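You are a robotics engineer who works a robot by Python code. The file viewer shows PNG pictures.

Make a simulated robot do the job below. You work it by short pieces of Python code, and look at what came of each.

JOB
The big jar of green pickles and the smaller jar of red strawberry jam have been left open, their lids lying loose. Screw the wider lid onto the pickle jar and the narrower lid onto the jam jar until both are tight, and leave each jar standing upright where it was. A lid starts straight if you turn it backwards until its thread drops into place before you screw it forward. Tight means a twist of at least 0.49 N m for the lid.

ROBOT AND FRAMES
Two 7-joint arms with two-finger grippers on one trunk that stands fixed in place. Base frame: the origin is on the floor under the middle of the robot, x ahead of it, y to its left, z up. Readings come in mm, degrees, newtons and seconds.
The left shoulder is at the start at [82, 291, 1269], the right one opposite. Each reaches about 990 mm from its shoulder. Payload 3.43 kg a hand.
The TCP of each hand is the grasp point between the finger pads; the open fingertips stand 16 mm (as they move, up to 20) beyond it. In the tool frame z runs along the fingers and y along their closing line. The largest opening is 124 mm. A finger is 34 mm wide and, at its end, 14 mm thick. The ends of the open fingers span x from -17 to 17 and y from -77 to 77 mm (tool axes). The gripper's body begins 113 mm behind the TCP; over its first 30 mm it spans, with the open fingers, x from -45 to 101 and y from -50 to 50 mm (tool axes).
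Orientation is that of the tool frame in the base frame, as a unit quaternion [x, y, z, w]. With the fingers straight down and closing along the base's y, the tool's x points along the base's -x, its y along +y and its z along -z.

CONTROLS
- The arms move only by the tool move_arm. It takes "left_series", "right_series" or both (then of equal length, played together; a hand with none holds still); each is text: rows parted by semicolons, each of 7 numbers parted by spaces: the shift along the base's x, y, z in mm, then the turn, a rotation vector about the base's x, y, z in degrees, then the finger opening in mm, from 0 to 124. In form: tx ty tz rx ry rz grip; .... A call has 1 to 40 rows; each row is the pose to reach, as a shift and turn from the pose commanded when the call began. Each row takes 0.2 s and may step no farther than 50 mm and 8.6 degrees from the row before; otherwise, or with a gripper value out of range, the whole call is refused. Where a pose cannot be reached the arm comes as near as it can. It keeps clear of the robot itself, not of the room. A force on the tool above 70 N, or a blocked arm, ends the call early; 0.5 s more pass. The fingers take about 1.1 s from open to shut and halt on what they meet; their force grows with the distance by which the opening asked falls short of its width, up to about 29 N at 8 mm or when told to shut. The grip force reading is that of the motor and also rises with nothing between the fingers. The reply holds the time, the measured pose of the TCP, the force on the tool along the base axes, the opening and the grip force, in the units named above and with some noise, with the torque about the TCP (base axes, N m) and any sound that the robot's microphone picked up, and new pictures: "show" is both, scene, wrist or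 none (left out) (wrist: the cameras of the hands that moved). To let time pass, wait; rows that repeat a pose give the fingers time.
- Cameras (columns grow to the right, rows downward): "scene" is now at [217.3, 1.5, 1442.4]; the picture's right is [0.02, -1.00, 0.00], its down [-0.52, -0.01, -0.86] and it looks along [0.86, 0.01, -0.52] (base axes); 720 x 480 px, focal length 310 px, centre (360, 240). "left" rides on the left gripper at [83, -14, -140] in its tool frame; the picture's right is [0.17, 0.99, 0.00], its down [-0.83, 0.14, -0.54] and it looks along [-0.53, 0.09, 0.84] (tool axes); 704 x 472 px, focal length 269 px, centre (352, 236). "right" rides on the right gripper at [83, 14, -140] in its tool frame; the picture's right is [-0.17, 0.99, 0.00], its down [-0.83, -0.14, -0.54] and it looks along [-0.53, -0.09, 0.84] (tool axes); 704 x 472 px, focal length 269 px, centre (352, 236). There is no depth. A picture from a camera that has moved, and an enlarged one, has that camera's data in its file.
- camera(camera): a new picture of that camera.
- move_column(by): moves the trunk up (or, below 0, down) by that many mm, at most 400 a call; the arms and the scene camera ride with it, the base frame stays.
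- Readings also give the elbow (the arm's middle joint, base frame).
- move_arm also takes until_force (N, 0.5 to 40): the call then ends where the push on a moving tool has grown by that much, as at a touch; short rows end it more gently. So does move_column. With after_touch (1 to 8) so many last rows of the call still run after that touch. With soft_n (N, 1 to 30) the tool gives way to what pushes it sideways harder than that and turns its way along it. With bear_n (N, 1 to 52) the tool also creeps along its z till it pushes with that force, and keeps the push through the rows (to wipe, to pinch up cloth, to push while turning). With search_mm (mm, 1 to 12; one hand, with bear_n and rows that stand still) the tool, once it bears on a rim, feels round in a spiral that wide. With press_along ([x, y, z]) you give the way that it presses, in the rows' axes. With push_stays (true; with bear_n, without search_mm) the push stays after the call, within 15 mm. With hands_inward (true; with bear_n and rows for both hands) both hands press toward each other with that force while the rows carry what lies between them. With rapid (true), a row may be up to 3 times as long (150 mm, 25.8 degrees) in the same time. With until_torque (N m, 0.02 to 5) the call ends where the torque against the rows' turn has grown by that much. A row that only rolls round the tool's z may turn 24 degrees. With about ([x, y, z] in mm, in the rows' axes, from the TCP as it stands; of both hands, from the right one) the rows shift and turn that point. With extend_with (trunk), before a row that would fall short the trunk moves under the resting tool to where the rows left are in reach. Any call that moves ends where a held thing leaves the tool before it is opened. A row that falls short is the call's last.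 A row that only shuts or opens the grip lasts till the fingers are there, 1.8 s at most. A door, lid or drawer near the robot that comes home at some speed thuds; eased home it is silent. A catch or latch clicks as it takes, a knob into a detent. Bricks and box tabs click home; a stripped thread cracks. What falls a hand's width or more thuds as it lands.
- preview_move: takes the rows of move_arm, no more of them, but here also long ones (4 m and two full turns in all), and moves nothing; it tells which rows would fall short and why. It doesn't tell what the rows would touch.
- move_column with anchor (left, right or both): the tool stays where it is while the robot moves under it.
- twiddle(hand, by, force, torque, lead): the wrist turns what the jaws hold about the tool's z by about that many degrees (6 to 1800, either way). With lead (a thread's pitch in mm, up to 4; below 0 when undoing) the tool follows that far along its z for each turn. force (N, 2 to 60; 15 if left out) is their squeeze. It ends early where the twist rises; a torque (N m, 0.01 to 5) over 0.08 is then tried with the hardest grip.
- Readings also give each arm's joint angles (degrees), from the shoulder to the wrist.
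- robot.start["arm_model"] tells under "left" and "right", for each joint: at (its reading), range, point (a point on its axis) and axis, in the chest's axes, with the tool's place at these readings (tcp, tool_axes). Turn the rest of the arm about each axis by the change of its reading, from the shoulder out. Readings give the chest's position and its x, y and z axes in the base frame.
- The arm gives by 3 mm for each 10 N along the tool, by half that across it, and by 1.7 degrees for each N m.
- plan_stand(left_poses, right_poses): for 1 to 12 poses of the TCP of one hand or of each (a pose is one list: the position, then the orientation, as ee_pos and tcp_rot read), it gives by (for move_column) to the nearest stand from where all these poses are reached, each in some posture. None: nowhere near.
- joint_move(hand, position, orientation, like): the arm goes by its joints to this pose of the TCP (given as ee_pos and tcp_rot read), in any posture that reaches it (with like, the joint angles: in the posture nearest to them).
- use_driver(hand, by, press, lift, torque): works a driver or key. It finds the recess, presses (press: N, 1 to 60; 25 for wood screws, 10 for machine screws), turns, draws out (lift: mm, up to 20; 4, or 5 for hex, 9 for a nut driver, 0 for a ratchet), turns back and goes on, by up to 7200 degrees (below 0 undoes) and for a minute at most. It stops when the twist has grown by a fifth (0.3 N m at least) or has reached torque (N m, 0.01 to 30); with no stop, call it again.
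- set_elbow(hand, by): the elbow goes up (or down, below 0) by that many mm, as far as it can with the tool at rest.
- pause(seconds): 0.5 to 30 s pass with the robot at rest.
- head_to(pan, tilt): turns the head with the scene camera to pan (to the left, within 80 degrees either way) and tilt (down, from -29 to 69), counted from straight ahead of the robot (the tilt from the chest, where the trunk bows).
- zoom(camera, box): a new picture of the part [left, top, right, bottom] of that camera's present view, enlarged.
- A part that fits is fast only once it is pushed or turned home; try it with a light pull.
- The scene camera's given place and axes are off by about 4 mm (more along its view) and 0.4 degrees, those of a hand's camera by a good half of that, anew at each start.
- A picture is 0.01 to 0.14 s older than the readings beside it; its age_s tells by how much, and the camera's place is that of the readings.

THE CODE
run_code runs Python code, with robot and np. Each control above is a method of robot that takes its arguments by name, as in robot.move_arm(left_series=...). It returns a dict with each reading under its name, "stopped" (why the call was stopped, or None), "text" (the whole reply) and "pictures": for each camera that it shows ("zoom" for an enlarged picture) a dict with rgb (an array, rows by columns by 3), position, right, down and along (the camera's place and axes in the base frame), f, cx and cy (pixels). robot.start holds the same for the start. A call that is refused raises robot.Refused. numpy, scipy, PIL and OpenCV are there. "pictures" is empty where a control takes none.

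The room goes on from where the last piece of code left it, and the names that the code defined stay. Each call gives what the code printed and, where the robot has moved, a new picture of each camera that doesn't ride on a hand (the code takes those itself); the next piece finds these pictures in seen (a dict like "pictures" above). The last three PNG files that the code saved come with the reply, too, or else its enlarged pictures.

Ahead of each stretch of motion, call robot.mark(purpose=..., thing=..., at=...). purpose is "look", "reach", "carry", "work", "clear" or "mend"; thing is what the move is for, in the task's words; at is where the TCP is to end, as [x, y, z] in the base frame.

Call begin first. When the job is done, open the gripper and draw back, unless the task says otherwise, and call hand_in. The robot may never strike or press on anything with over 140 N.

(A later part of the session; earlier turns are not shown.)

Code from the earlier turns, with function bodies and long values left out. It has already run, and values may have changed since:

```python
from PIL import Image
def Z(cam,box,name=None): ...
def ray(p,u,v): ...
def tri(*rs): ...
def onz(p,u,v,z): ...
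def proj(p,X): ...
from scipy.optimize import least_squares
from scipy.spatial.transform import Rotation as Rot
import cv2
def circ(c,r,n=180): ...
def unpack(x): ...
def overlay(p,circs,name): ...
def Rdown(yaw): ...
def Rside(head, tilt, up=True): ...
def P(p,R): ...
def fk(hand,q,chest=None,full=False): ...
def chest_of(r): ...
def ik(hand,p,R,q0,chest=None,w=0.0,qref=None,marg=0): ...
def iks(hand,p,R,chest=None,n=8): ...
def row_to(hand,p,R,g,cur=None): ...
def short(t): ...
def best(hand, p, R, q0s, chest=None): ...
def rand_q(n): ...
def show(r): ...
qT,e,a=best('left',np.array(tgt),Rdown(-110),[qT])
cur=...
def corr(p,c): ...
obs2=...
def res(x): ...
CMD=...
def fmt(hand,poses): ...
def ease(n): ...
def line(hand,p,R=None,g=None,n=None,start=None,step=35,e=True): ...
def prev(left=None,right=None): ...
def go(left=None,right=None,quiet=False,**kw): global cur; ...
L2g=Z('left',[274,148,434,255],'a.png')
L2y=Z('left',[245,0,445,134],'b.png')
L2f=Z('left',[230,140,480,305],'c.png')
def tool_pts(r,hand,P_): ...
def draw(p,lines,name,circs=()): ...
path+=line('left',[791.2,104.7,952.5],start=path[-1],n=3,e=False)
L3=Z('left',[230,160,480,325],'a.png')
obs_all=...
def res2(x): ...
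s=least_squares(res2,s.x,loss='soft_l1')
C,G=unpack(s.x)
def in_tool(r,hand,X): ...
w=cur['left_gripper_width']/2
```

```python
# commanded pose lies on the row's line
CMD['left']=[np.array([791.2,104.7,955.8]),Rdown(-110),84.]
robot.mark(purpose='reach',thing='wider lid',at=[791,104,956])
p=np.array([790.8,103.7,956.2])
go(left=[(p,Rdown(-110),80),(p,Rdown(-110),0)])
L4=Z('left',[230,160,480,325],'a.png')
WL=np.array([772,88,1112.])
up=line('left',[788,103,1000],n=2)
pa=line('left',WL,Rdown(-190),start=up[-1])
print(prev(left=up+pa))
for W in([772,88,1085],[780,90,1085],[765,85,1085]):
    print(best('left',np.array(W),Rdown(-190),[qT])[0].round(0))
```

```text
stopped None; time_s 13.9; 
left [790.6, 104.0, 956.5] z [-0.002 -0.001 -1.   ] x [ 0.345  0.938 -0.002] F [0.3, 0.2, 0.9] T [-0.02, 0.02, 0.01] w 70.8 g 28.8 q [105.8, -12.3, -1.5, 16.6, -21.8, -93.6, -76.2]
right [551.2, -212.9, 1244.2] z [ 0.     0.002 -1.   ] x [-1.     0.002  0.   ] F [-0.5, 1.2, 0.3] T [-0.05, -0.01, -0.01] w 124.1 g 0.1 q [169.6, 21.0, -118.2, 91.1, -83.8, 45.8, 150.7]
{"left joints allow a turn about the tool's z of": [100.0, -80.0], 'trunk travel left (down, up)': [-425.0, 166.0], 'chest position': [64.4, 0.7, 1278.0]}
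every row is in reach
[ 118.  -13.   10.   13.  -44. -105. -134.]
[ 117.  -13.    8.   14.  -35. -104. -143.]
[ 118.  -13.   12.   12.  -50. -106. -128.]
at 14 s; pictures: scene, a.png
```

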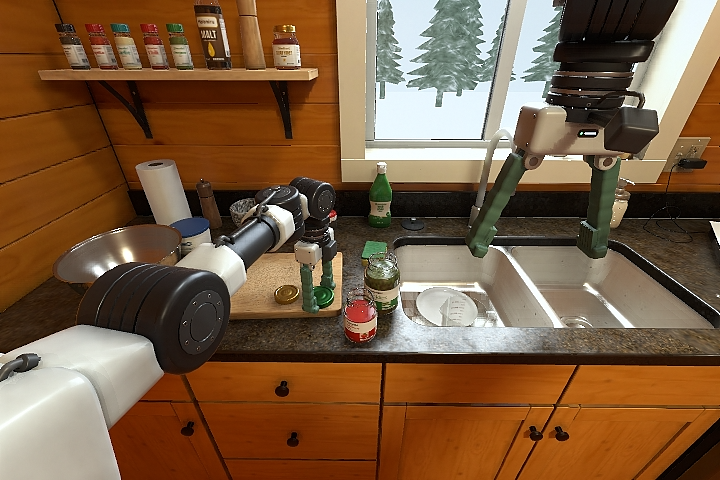

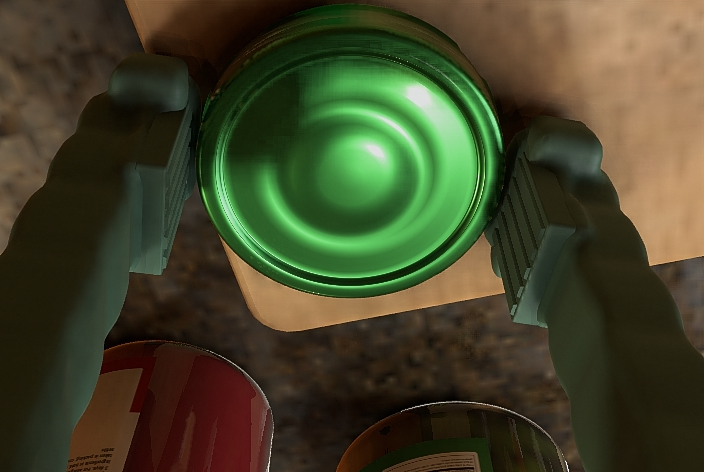

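```python
from scipy.interpolate import CubicSpline, PchipInterpolator
def curve(hand,pts,R,g,n,rot_span=(0,1),g_span=(0,1),start=None):
    p0,R0,g0=start or CMD[hand]
    Pn=np.array([p0]+[np.array(p,float) for p in pts]);d=np.r_[0,np.cumsum(np.linalg.norm(np.diff(Pn,axis=0),axis=1))];d/=d[-1]
    sp=PchipInterpolator(d,Pn) if len(Pn)>2 else (lambda t:Pn[0]+(Pn[1]-Pn[0])*t)
    rv=(R*R0.inv()).as_rotvec();out=[]
    for k,t in enumerate(ease(n)):
        u=(k+1)/n
        a=np.clip((u-rot_span[0])/(rot_span[1]-rot_span[0]),0,1);a=0.7*a+0.3*(3*a*a-2*a**3)
        b=np.clip((u-g_span[0])/(g_span[1]-g_span[0]),0,1)
        out.append((np.array(sp(t)),Rot.from_rotvec(rv*a)*R0,g0+(g-g0)*b))
    return out
def steps(hand,ps):
    q=[CMD[hand]]+list(ps)
    return max(np.linalg.norm(b[0]-a[0]) for a,b in zip(q,q[1:])),max(np.degrees((b[1]*a[1].inv()).magnitude()) for a,b in zip(q,q[1:]))
HP=84;TP=22
RP=Rside(HP,TP,False);hp=np.array([np.cos(np.radians(HP)),np.sin(np.radians(HP)),0])
PJ=np.array([801.1,-45,993.])
pre=PJ-75*hp+[0,0,12]
print(np.degrees((RP*CMD['right'][1].inv()).magnitude()))
n=18
pr=curve('right',[[700,-175,1130],pre],RP,102,n,rot_span=(0,.9))
pl=curve('left',[[789,102,1000],[780,90,1132]],Rdown(-205),0,n,rot_span=(0.2,1))
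print(steps('right',pr),steps('left',pl))
print(prev(left=pl,right=pr))
ext=line('right',PJ,start=pr[-1],n=3);ext+=line('right',[803,-30,1040],start=ext[-1],n=3);ext+=line('right',[780,90,1030],start=ext[-1],n=5)
print(prev(left=pl+[pl[-1]]*len(ext),right=pr+ext))
for p,R,g in pr[::2]:print(p.round(0),(p+R.apply([126,16,-165])).round(0),(p+R.apply([0,0,-245])).round(0))
```

```text
103.9633019461629
(np.float64(25.607486173994626), np.float64(7.36940045576819)) (np.float64(12.966859119806506), np.float64(7.576879179526755))
every row is in reach
every row is in reach
[ 559. -212. 1240.] [ 425. -210. 1399.] [ 549. -222. 1484.]
[ 584. -207. 1224.] [ 437. -240. 1367.] [ 551. -244. 1464.]
[ 618. -200. 1201.] [ 463. -272. 1320.] [ 565. -270. 1430.]
[ 655. -190. 1172.] [ 502. -302. 1259.] [ 588. -297. 1382.]
[ 691. -178. 1139.] [ 553. -325. 1190.] [ 620. -321. 1324.]
[ 725. -164. 1103.] [ 610. -337. 1119.] [ 659. -340. 1261.]
[ 753. -149. 1068.] [ 668. -338. 1051.] [ 701. -350. 1197.]
[ 775. -134. 1036.] [ 721. -331.  993.] [ 740. -353. 1140.]
[ 789. -123. 1012.] [ 752. -321.  957.] [ 765. -349. 1104.]
at 14 s; pictures: scene
```

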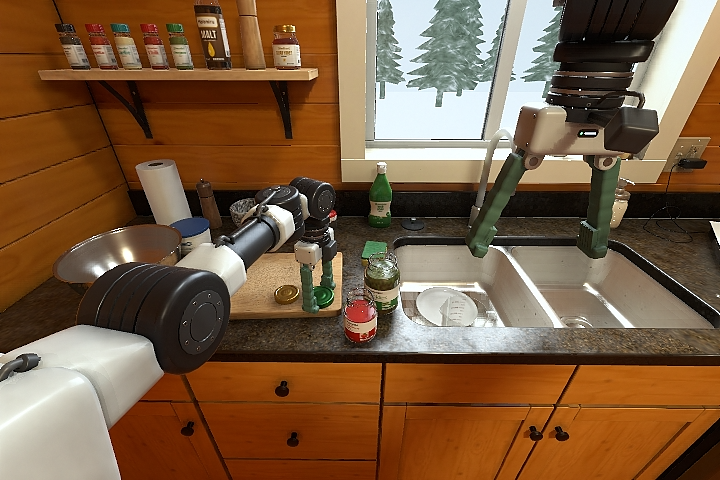

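```python
robot.mark(purpose='reach',thing='pickle jar',at=[float(v) for v in PJ])
go(left=pl,right=pr)
rd5=cur
R5=robot.camera(camera='right')['pictures']['right'];Image.fromarray(R5['rgb']).save('a.png')
L5=robot.camera(camera='left')['pictures']['left'];Image.fromarray(L5['rgb']).save('b.png')
S5=Z('scene',[290,200,500,340],'c.png')
```

```text
stopped None; time_s 18.1; 
left [780.9, 89.2, 1131.8] z [ 0.005  0.003 -1.   ] x [ 0.908 -0.42   0.003] F [-0.6, 0.5, 0.7] T [0.03, 0.0, 0.01] w 70.8 g 29.0 q [122.7, -13.7, 7.9, 10.3, -28.8, -105.3, -162.8]
right [795.4, -119.7, 1003.6] z [ 0.094  0.924 -0.372] x [-0.038 -0.37  -0.928] F [0.9, -0.2, -0.1] T [0.03, 0.0, -0.01] w 102.1 g 0.0 q [112.2, 23.6, -108.0, 42.3, -7.6, 61.6, 71.1]
{"left joints allow a turn about the tool's z of": [10.0, -110.0], "right joints allow a turn about the tool's z of": [140.0, -300.0], 'trunk travel left (down, up)': [-425.0, 166.0], 'chest position': [64.5, 0.7, 1278.4]}
at 18 s; pictures: scene, a.png, b.png, c.png
```

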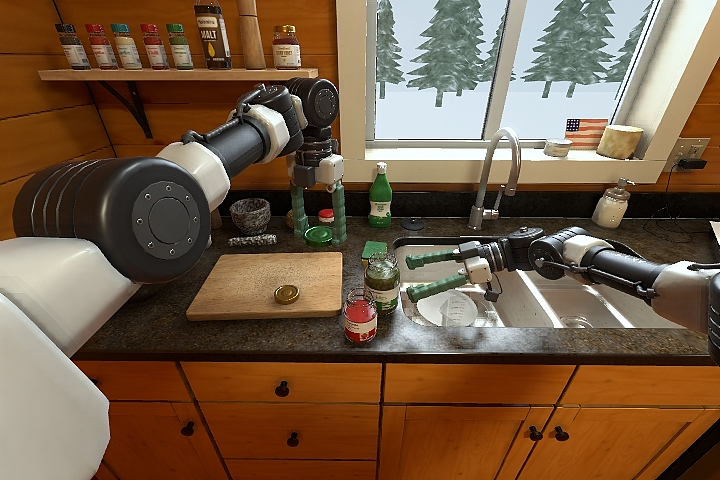

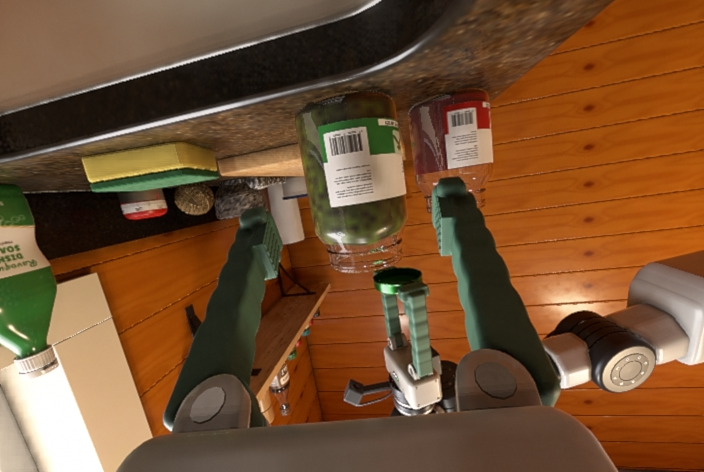

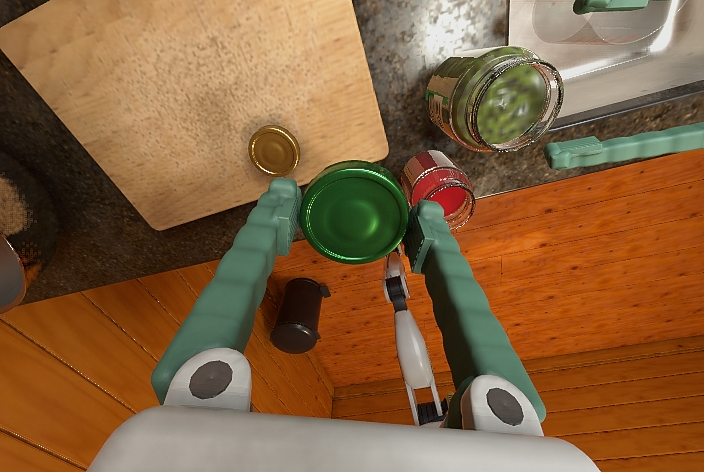

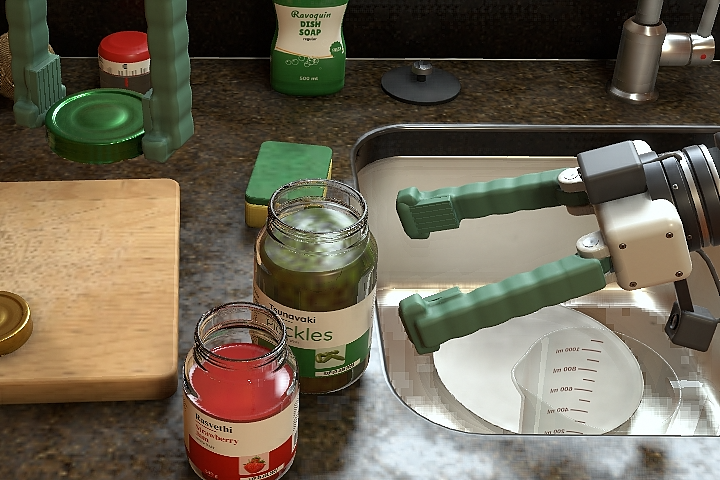

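```python
R5j=Z('right',[260,80,540,290]);R5l=Z('right',[355,250,445,310],'c.png');L5p=Z('left',[405,35,585,160])
px,py=G['p'][0][:2];mx,my=G['m'][0][:2];zc=G['pb'][0][2]-3
jars=[([px,py,z],42.5) for z in(zc+8,1008)]+[G['p']]+[([mx,my,z],36.5) for z in(zc+8,982)]+[G['m']]
draw(corr(R5j,C['R']),[],'a.png',jars);draw(corr(L5p,C['L']),[],'b.png',jars)
```

```text
at 18 s; pictures: c.png, a.png, b.png
```

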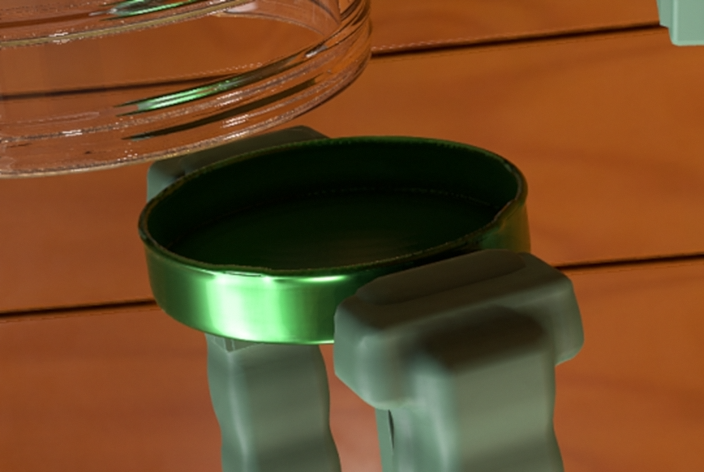

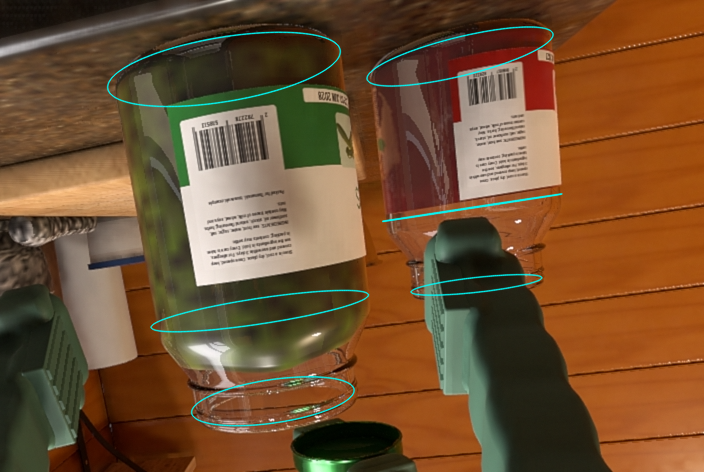

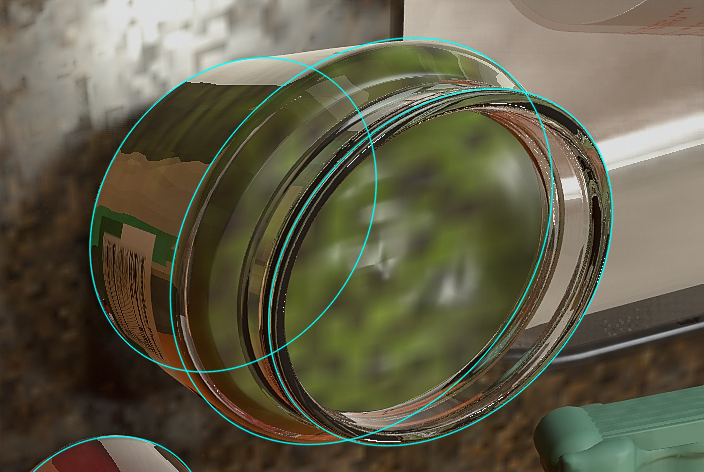

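```python
lat=np.array([hp[1],-hp[0],0])
PJ=np.array([800.8,-45,993.])-2*hp
robot.mark(purpose='reach',thing='pickle jar',at=[float(v) for v in PJ])
pr=line('right',PJ+0.5*lat+[-1,0,1],g=97,n=5)
go(right=pr)
R6=robot.camera(camera='right')['pictures']['right'];Image.fromarray(R6['rgb']).save('a.png')
L6=Z('left',[380,0,640,240],'b.png');S6=Z('scene',[330,235,460,345],'c.png')
```

```text
stopped None; time_s 19.5; 
left [780.7, 89.2, 1131.6] z [ 0.003  0.003 -1.   ] x [ 0.908 -0.418  0.001] F [0.3, -0.4, 0.5] T [-0.01, -0.02, 0.0] w 70.8 g 28.8 q [122.6, -13.7, 7.9, 10.3, -28.8, -105.3, -162.6]
right [800.4, -46.0, 993.1] z [ 0.1    0.922 -0.374] x [-0.042 -0.371 -0.928] F [0.9, -0.2, -0.4] T [-0.01, 0.02, 0.01] w 97.3 g 0.1 q [110.5, 16.3, -106.1, 38.9, -8.7, 57.1, 71.5]
{"right joints allow a turn about the tool's z of": [130.0, -290.0], 'trunk travel left (down, up)': [-425.0, 166.0], 'chest position': [64.4, 0.8, 1278.4]}
at 20 s; pictures: scene, a.png, b.png, c.png
```

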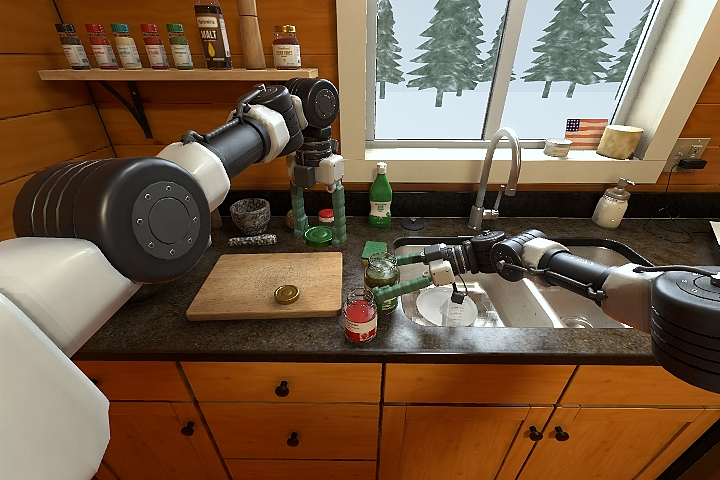

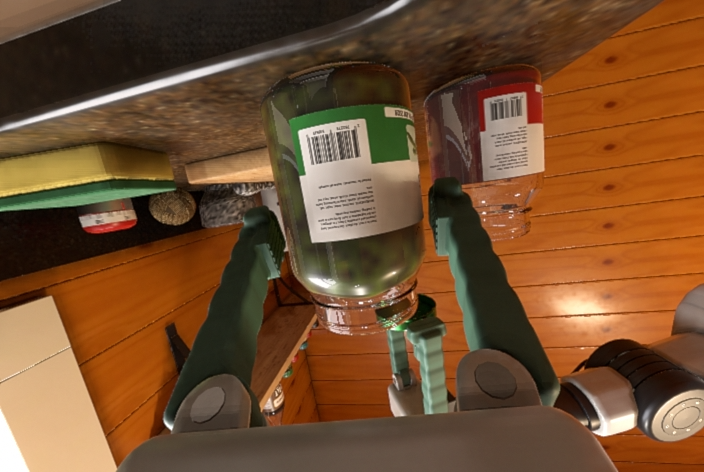

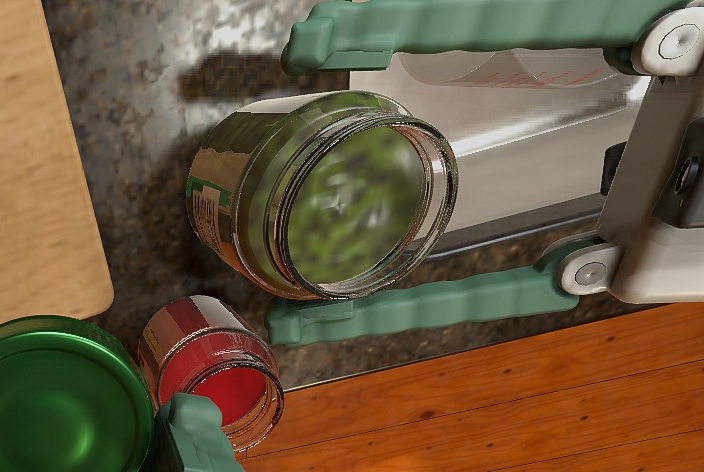

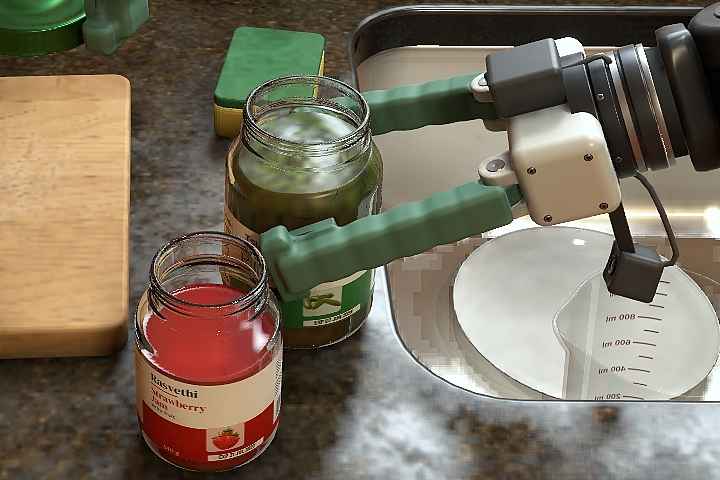

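```python
p=CMD['right'][0]+0.8*lat
go(right=[(p,RP,92),(p,RP,0)])
rd7=cur;PJ_HOME=CMD['right'][0].copy()
R7=robot.camera(camera='right')['pictures']['right']
R7j=Z('right',[240,50,470,345],'a.png');L7=Z('left',[405,35,585,160]);S7=Z('scene',[354,246,414,316])
draw(corr(L7,C['L']),[],'b.png',jars);draw(corr(S7,C['S']),[],'c.png',jars)
```

```text
stopped None; time_s 21.0; 
left [780.4, 89.2, 1131.9] z [ 0.004  0.001 -1.   ] x [ 0.908 -0.418  0.003] F [1.1, -0.5, -0.1] T [-0.02, 0.0, -0.02] w 70.8 g 28.7 q [122.6, -13.7, 7.9, 10.3, -28.8, -105.3, -162.7]
right [800.3, -45.8, 993.4] z [ 0.097  0.923 -0.371] x [-0.037 -0.37  -0.928] F [-2.6, 2.0, 0.2] T [-0.01, -0.07, -0.02] w 83.3 g 28.7 q [110.4, 16.0, -106.1, 38.4, -8.6, 57.5, 71.4]
{"right joints allow a turn about the tool's z of": [130.0, -290.0], 'trunk travel left (down, up)': [-425.0, 166.0], 'chest position': [64.0, 0.9, 1278.4]}
at 21 s; pictures: scene, a.png, b.png, c.png
```

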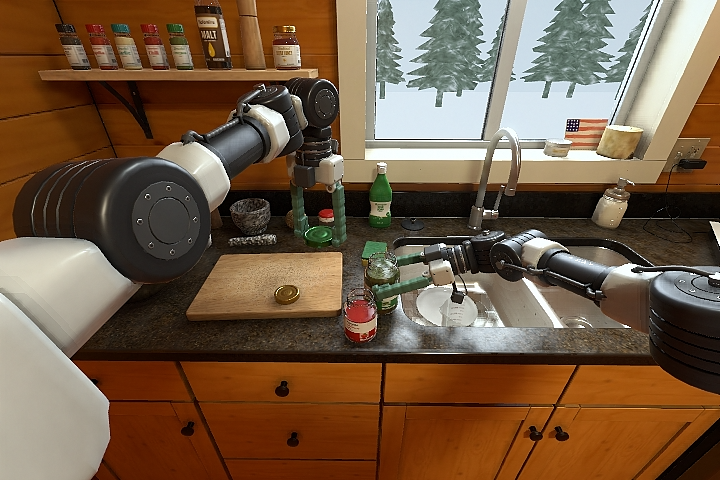

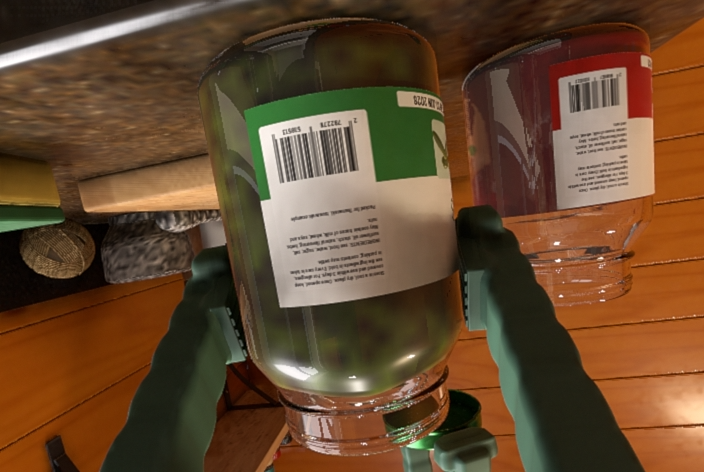

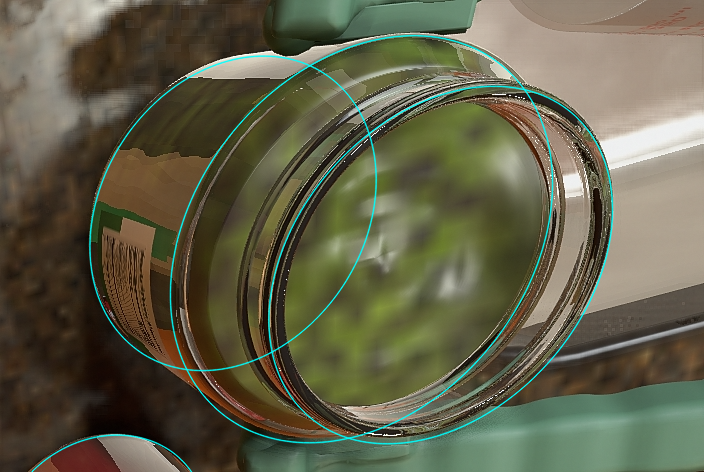

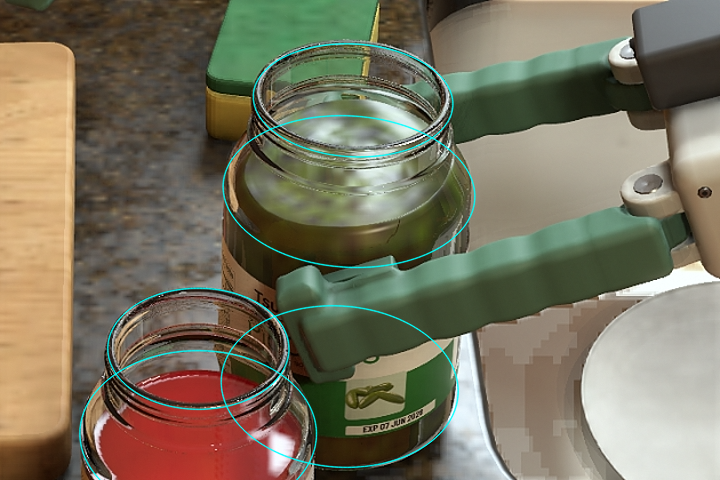

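```python
WR=np.array([779.5,87,1036.])
pr=curve('right',[[802,-45,1016],[803,-18,1040],[799,35,1041],WR],RP,0,15)
t1=prev(right=pr);print(t1,steps('right',pr))
if 'every row' in t1:
    robot.mark(purpose='carry',thing='pickle jar',at=[float(v) for v in WR])
    go(right=pr);rd8=cur
    R8=Z('right',[240,50,470,375],'a.png');L8=Z('left',[240,70,480,280],'b.png');S8=Z('scene',[280,205,380,305],'c.png')
```

```text
every row is in reach (np.float64(15.333947229677827), np.float64(0.0))
stopped None; time_s 24.5; 
left [780.0, 90.3, 1131.4] z [ 0.003  0.003 -1.   ] x [ 0.908 -0.418  0.001] F [-0.4, 0.0, 0.2] T [0.01, -0.02, -0.01] w 70.8 g 28.4 q [122.4, -13.7, 7.8, 10.3, -28.7, -105.2, -162.8]
right [781.0, 86.5, 1033.7] z [ 0.098  0.923 -0.372] x [-0.039 -0.369 -0.928] F [0.0, 0.2, -9.8] T [-0.01, -0.02, 0.0] w 83.3 g 28.5 q [113.9, 8.6, -104.9, 45.7, -8.9, 44.3, 77.9]
{"right joints allow a turn about the tool's z of": [140.0, -300.0], 'trunk travel left (down, up)': [-425.0, 166.0], 'chest position': [64.8, 0.2, 1278.8]}
at 24 s; pictures: scene, a.png, b.png, c.png
```

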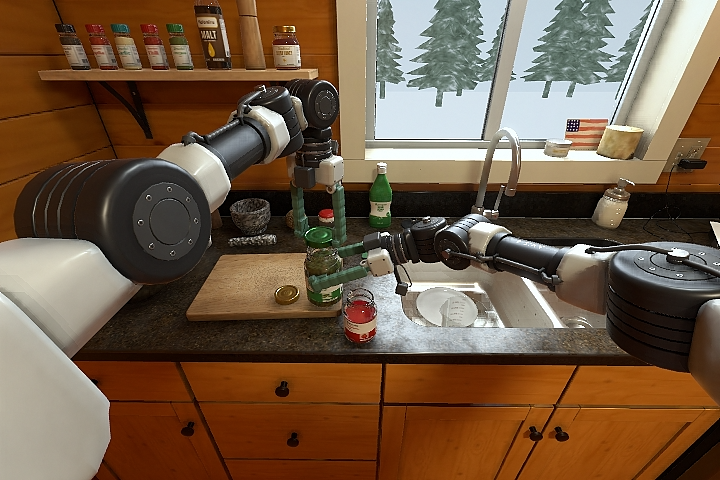

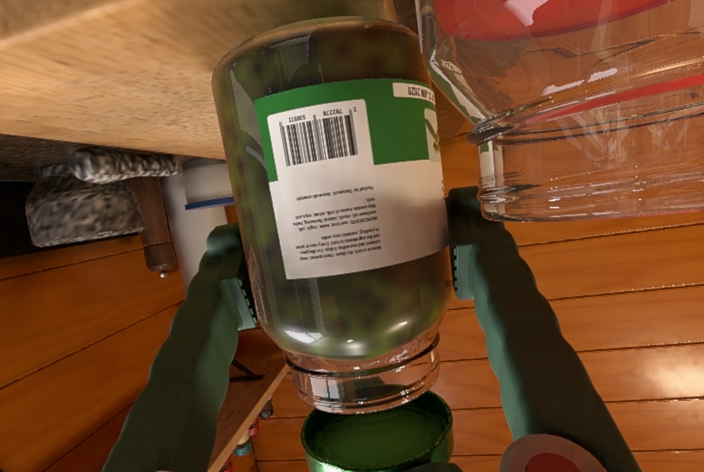

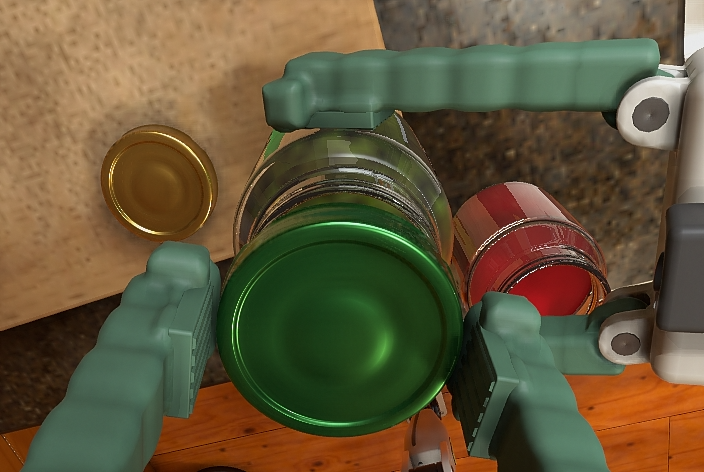

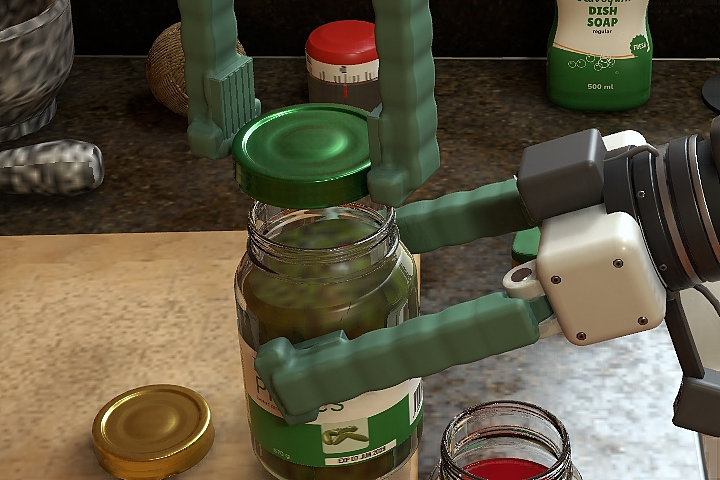

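```python
S8=Z('scene',[290,222,350,266],'a.png');R8=Z('right',[285,275,445,382],'b.png');L8=Z('left',[275,115,435,268],'c.png')
```

```text
at 24 s; pictures: a.png, b.png, c.png
```

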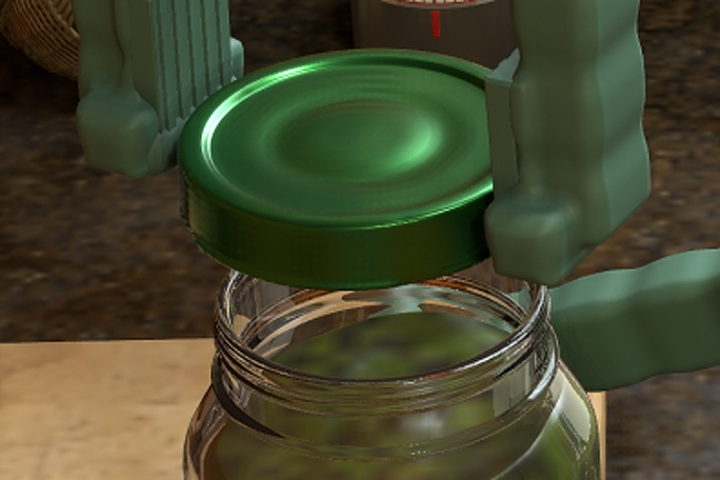

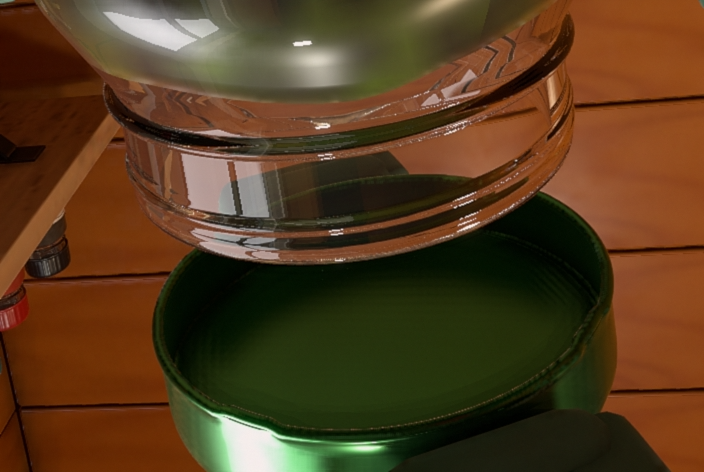

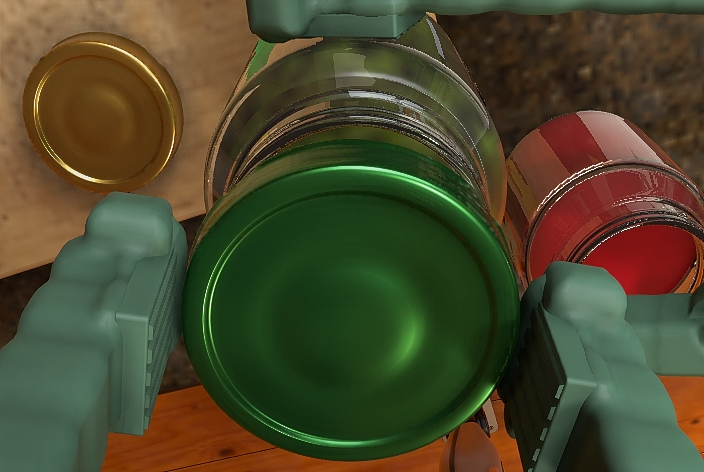

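```python
def tcirc(c,tilt,dz,r,n=360):
    R=Rot.from_rotvec(np.radians([tilt[0],tilt[1],0]));t=np.linspace(0,2*np.pi,n)
    return np.array(c)+R.apply(np.stack([r*np.cos(t),r*np.sin(t),dz+0*t],1))
def cdist(q,curve_,pts):
    uv=proj(q,curve_);dep=np.mean((curve_-q['position'])@q['along'])
    a=uv[:-1];b=uv[1:];d=b-a;out=[]
    cen=uv.mean(0)
    for p in pts:
        p=np.array(p,float);t=np.clip(((p-a)*d).sum(1)/(d*d).sum(1),0,1);e=p-(a+t[:,None]*d);k=np.argmin((e*e).sum(1))
        nrm=np.array([d[k,1],-d[k,0]]);nrm/=np.linalg.norm(nrm)
        out.append(e[k]@nrm*dep/q['f'])
    return out
def sil(q,c,tilt,r,pts):
    ax=Rot.from_rotvec(np.radians([tilt[0],tilt[1],0])).apply([0,0,1]);out=[]
    for u,v in pts:
        o,d=ray(q,u,v);n=np.cross(d,ax);out.append(abs((o-c)@n)/np.linalg.norm(n)-r)
    return out
def fit_pair(O,lid0,neck0,rl,rn,rb,hl=13.5,C0=None):
    C0=C0 or C
    def f(x):
        Cc={k:C0[k]+x[6*i:6*i+6] for i,k in enumerate('SLR')}
        lc,lt,nc,nt=x[18:21],x[21:23],x[23:26],x[26:28];r1,r2,r3,h=x[28:32];r=[]
        for cid,p,n,pts in O:
            q=corr(p,Cc[cid])
            if n=='lt':r+=cdist(q,tcirc(lc,lt,h-1.2,r1-.2),pts)
            if n=='lb':r+=cdist(q,tcirc(lc,lt,0,r1),pts)
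            if n=='n':r+=cdist(q,tcirc(nc,nt,-.7,r2),pts)
            if n=='body':r+=sil(q,nc,nt,r3,pts)
            if n=='lside':r+=sil(q,lc,lt,r1,pts)
        r=list(np.array(r)/.35)
        for i in range(3):r+=list(x[6*i:6*i+3]/1.5)+list(x[6*i+3:6*i+6]/.2)
        r+=list((lc-lid0)/2)+list((nc-neck0)/2.5)+list(lt/2)+list(nt/2)+[(r1-rl)/.7,(r2-rn)/.7,(r3-rb)/.5,(h-hl)/1]
        return np.array(r)
    so=least_squares(f,np.r_[np.zeros(18),lid0,0,0,neck0,0,0,rl,rn,rb,hl],loss='soft_l1');x=so.x
    cov=np.linalg.inv(so.jac.T@so.jac);D=np.zeros((3,32));D[:,23:26]=np.eye(3);D[:,18:21]=-np.eye(3)
    print('lid',x[18:21],x[21:23],'neck',x[23:26],x[26:28],'radii',x[28:32]);print('neck-lid',x[23:26]-x[18:21],'+-',np.sqrt(np.diag(D@cov@D.T)),'tilt sd',np.sqrt(np.diag(cov))[[21,22,26,27]],'rms',np.std(so.fun))
    Cc={k:C0[k]+x[6*i:6*i+6] for i,k in enumerate('SLR')}
    cs=[tcirc(x[18:21],x[21:23],x[31]-1.2,x[28]-.2),tcirc(x[18:21],x[21:23],0,x[28]),tcirc(x[23:26],x[26:28],-.7,x[29])]
    return x,Cc,cs
R8b=Z('right',[240,50,470,375]);S8b=Z('scene',[280,205,380,305])
O=[('S',S8,'lt',[(178,150),(200,100),(260,68),(330,52),(400,50),(470,62)]),
('S',S8,'lb',[(195,240),(240,273),(300,287),(360,289),(420,283),(480,265)]),
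('S',S8,'n',[(216,312),(230,272),(550,298),(300,380),(380,387),(450,378)]),
('R',R8,'lb',[(153,320),(175,270),(190,252),(330,441),(400,438),(500,410),(613,275),(590,220),(545,192),(420,174)]),
('R',R8,'n',[(200,250),(260,263),(330,262),(400,254),(480,228),(540,190),(160,228)]),
('L',L8,'lt',[(183,320),(519,320),(350,460),(230,415),(470,420),(280,448),(430,446)]),
('L',L8,'lb',[(360,140),(290,155),(430,155)]),
('R',R8b,'body',[(215,100),(229,190),(248,285),(444,180),(449,285)]),
('S',S8b,'body',[(236,310),(243,390),(421,380),(422,420)]),
]
lid0=tool_pts(rd8,'left',[0,0,21]);neck0=np.array(rd8['right_ee_pos'])+np.array([801.5,-45,1046.5])-np.array(rd7['right_ee_pos'])
print(lid0,neck0)
x,Cc,cs=fit_pair(O,lid0,neck0,35,32.3,42.3)
print(Cc)
draw(corr(S8,Cc['S']),cs,'a.png');draw(corr(R8,Cc['R']),cs,'b.png');draw(corr(L8,Cc['L']),cs,'c.png')
```

```text
[ 780.059   90.373 1110.4  ] [ 782.2   87.3 1086.8]
lid [ 780.653   89.443 1110.89 ] [ 0.413 -0.03 ] neck [ 782.081   87.407 1087.294] [0.424 0.573] radii [34.968 32.614 42.192 14.026]
neck-lid [  1.428  -2.035 -23.597] +- [0.484 0.317 0.35 ] tilt sd [0.429 0.492 0.282 0.448] rms 0.8997669909723103
{'S': array([ 1.426, -1.98 ,  4.074,  0.322,  0.284, -0.02 ]), 'L': array([ 1.063,  1.01 , -1.823,  0.108, -0.465, -0.109]), 'R': array([ 0.13 , -0.005, -0.906, -0.042, -0.106, -0.17 ])}
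at 24 s; pictures: a.png, b.png, c.png
```

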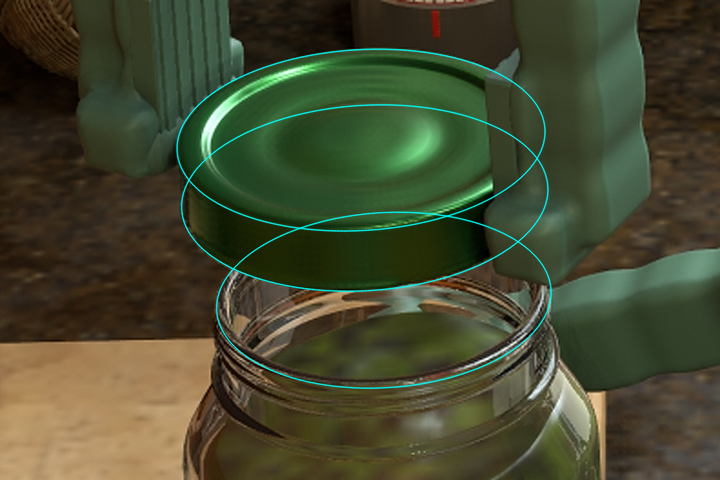

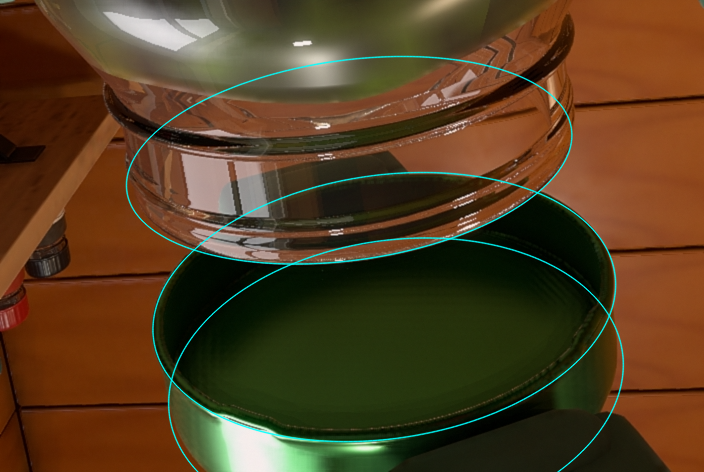

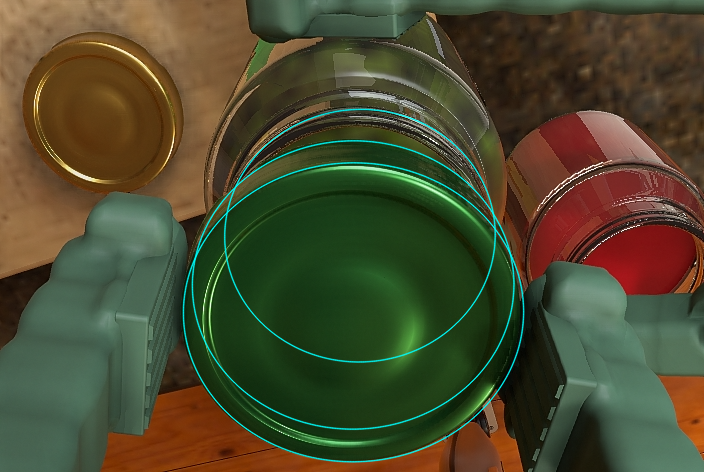

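```python
C=Cc
p0=CMD['left'][0].copy();pc=p0+[1.3,-1.9,0]
robot.mark(purpose='carry',thing='wider lid',at=[float(v) for v in pc+[0,0,-31]])
go(left=line('left',pc+[0,0,-19],n=3),quiet=True)
pl=line('left',pc+[0,0,-39],n=10,e=False)
go(left=pl,until_force=4);rd9=cur
print(cur['text'][-400:])
S9=Z('scene',[290,226,350,270],'a.png');R9=Z('right',[285,275,445,382],'b.png');L9=Z('left',[275,115,435,268],'c.png')
```

```text
stopped stopped in row 9 (left hand): the force on the tool changed by as much as was asked; the commanded pose now lies on the row's line, as far along as the tool got; time_s 27.9; 
left [781.3, 88.1, 1099.2] z [ 0.003  0.003 -1.   ] x [ 0.908 -0.418  0.001] F [-1.3, -0.3, 1.0] T [-0.02, 0.01, 0.01] w 70.8 g 28.9 q [119.6, -13.5, 7.0, 10.8, -32.7, -103.2, -159.1]
right [780.8, 86.3, 1032.5] z [ 0.095  0.924 -0.371] x [-0.04  -0.369 -0.929] F [1.5, -0.3, -10.7] T [0.02, 0.04, -0.04] w 83.3 g 28.8 q [113.7, 8.6, -104.7, 45.8, -8.9, 44.2, 77.8]
{"left joints allow a turn about the tool's z of": [10.0, -120.0], 'trunk travel left (down, up)': [-427.0, 164.0], 'chest position': [64.8, -0.1, 1278.7], 'stopped in row 9 (left hand)': "the force on the tool changed by as much as was asked; the commanded pose now lies on the row's line, as far along as the tool got"}
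 allow a turn about the tool's z of: [10.0, -120.0]
trunk travel left (down, up): [-427.0, 164.0]
chest position: [64.8, -0.1, 1278.7]
chest axes: [[0.8723, 0.0, -0.4891], [0.0, 1.0, 0.0], [0.4891, 0.0, 0.8723]]
head pan, tilt: [1.0, 31.1]
stopped in row 9 (left hand): the force on the tool changed by as much as was asked; the commanded pose now lies on the row's line, as far along as the tool got
at 28 s; pictures: scene, a.png, b.png, c.png
```

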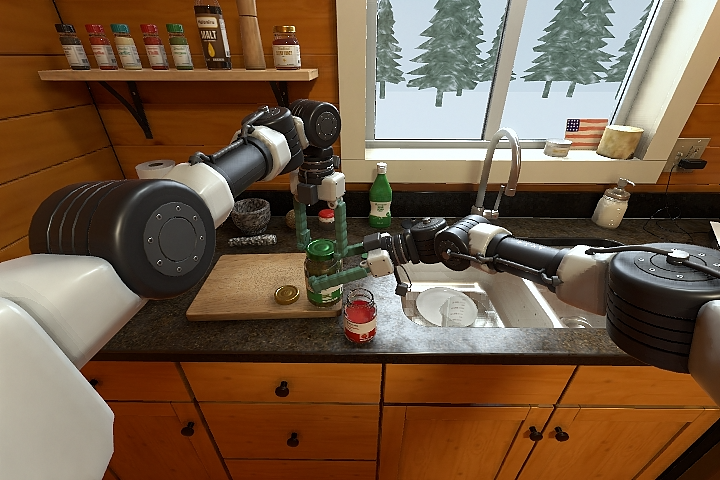

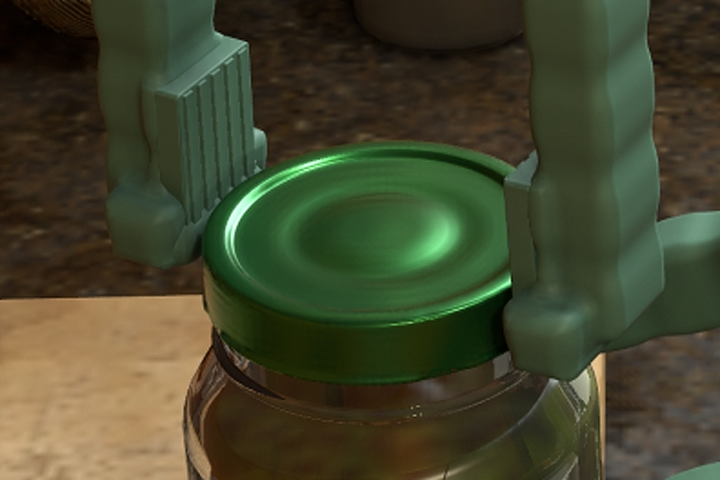

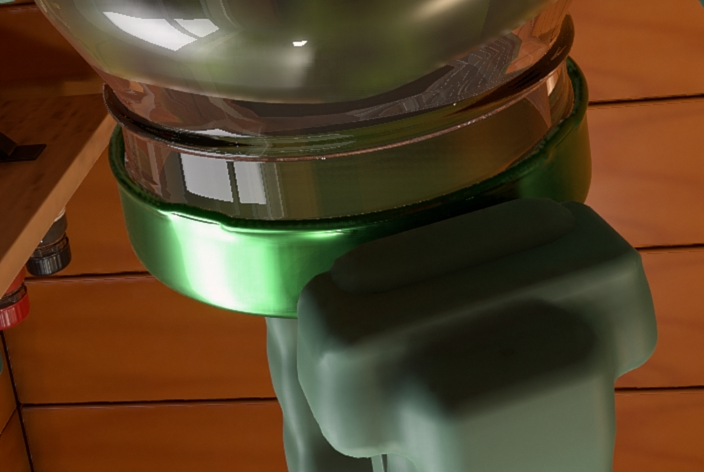

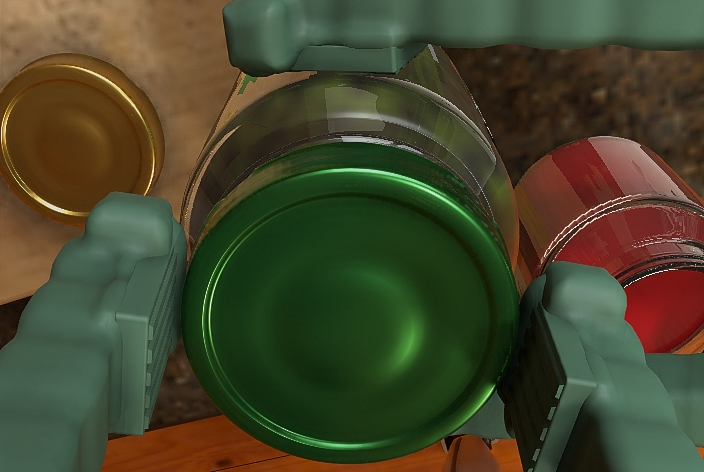

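```python
yawL=-205.
CMD['left']=[np.array([pc[0],pc[1],cur['left_ee_pos'][2]]),Rdown(yawL),0]
def yaw_of(r):
    x=Rot.from_quat(r['left_tcp_rot']).apply([1,0,0]);y=np.degrees(np.arctan2(x[1],x[0]))-180
    return yawL+((y-yawL+180)%360-180)
known=set(cur.keys())
def roll(deg,step=15,grip=0,dz=0,**kw):
    global cur,yawL
    n=int(np.ceil(abs(deg)/step))
    rows='; '.join('0 0 %.2f 0 0 %.2f %g'%(dz*k/n,deg*k/n,grip) for k in range(1,n+1))
    cur=robot.move_arm(left_series=rows,**kw)
    y0=yawL
    if cur['stopped']:
        q7=cur['left_joint angles'][6];yawL=y0+(q7-roll.q7);yawL=yaw_of(cur)
    else: yawL+=deg
    roll.q7=cur['left_joint angles'][6]
    CMD['left'][1]=Rdown(yawL);CMD['left'][0][2]=cur['left_ee_pos'][2];CMD['left'][2]=grip
    rep();return cur
def rep():
    d=np.array(cur['left_ee_pos'])-cur['right_ee_pos']
    print('yaw %.0f (meas %.1f) q7 %.0f'%(yawL,yaw_of(cur),cur['left_joint angles'][6]),'d',d.round(1),'FL',cur['left_force'],'TL',cur['left_ft_torque'],'FR',cur['right_force'],'TR',cur['right_ft_torque'],'w',cur['left_gripper_width'],cur['stopped'],{k:v for k,v in cur.items() if k not in known and 'joints allow' not in k})
    return d[2]
roll.q7=cur['left_joint angles'][6]
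print(robot.preview_move(left_series='; '.join('0 0 0 0 0 %d 0'%a for a in range(20,321,20)))['text'])
rep()
robot.mark(purpose='work',thing='wider lid',at=[float(v) for v in CMD['left'][0]])
roll(80,step=16,bear_n=5)
print(cur['text'])
R10=Z('right',[285,275,445,382],'b.png')
```

```text
left hand would fall short: row 9, 10, 11, 12, 13, 14, 15, 16 (row 9: the arm would meet the robot's body; short by 0.0 mm and 19.0 degrees; the last pose is in reach with the trunk moved by 50.0 mm; with extend_with the robot looks for a place from which the rows are in reach)
yaw -205 (meas -204.7) q7 -159 d [ 0.5  1.8 66.7] FL [-1.3, -0.3, 1.0] TL [-0.02, 0.01, 0.01] FR [1.5, -0.3, -10.7] TR [0.02, 0.04, -0.04] w 70.8 stopped in row 9 (left hand): the force on the tool changed by as much as was asked; the commanded pose now lies on the row's line, as far along as the tool got {}
yaw -125 (meas -125.6) q7 -91 d [ 0.8  2.9 62.3] FL [-0.2, 2.5, 2.2] TL [-0.06, -0.02, -0.38] FR [0.7, -2.2, -13.2] TR [0.13, 0.08, 0.37] w 70.3 None {}
time_s: 29.6
left_ee_pos: [781.7, 88.0, 1094.4]
left_tcp_rot: [0.889, 0.457, -0.003, 0.002]
left_force: [-0.2, 2.5, 2.2]
left_ft_torque: [-0.06, -0.02, -0.38]
left_gripper_width: 70.3
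left_grasp_force: 23.6
left_joint angles: [112.4, -15.2, 5.6, 25.1, -21.4, -109.7, -90.9]
left_elbow: [451.4, 193.4, 1254.6]
right_ee_pos: [780.9, 85.1, 1032.1]
right_tcp_rot: [-0.555, 0.614, 0.378, 0.415]
right_force: [0.7, -2.2, -13.2]
right_ft_torque: [0.13, 0.08, 0.37]
right_gripper_width: 82.2
right_grasp_force: 26.5
right_joint angles: [113.5, 8.4, -104.8, 45.0, -8.8, 45.3, 77.6]
right_elbow: [464.6, -317.4, 1224.6]
left joints allow a turn about the tool's z of: [90.0, -40.0]
trunk travel left (down, up): [-427.0, 164.0]
chest position: [64.8, -0.2, 1278.7]
chest axes: [[0.8723, 0.0, -0.489], [0.0, 1.0, 0.0001], [0.489, -0.0001, 0.8723]]
head pan, tilt: [1.0, 31.1]
at 30 s; pictures: scene, b.png
```

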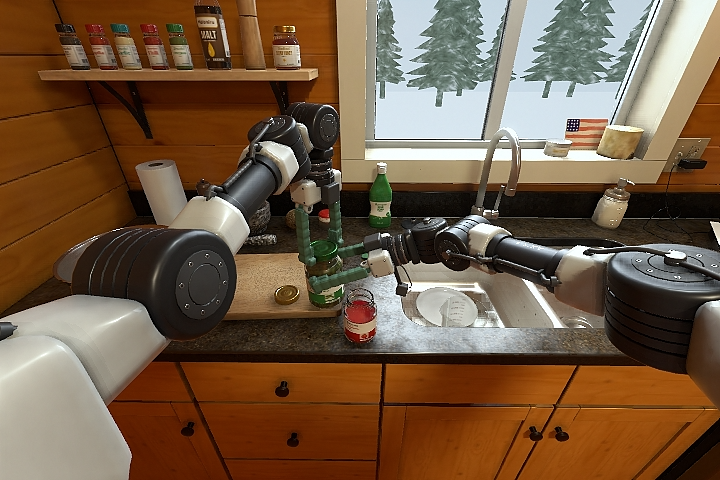

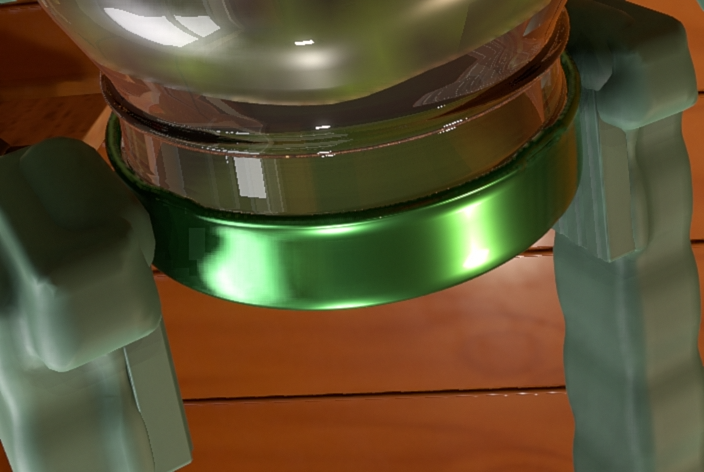

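```python
rd10=cur
S10=Z('scene',[280,205,380,305],'a.png');R10b=Z('right',[240,50,470,375],'b.png');L10=Z('left',[275,115,435,268],'c.png')
```

```text
at 30 s; pictures: a.png, b.png, c.png
```

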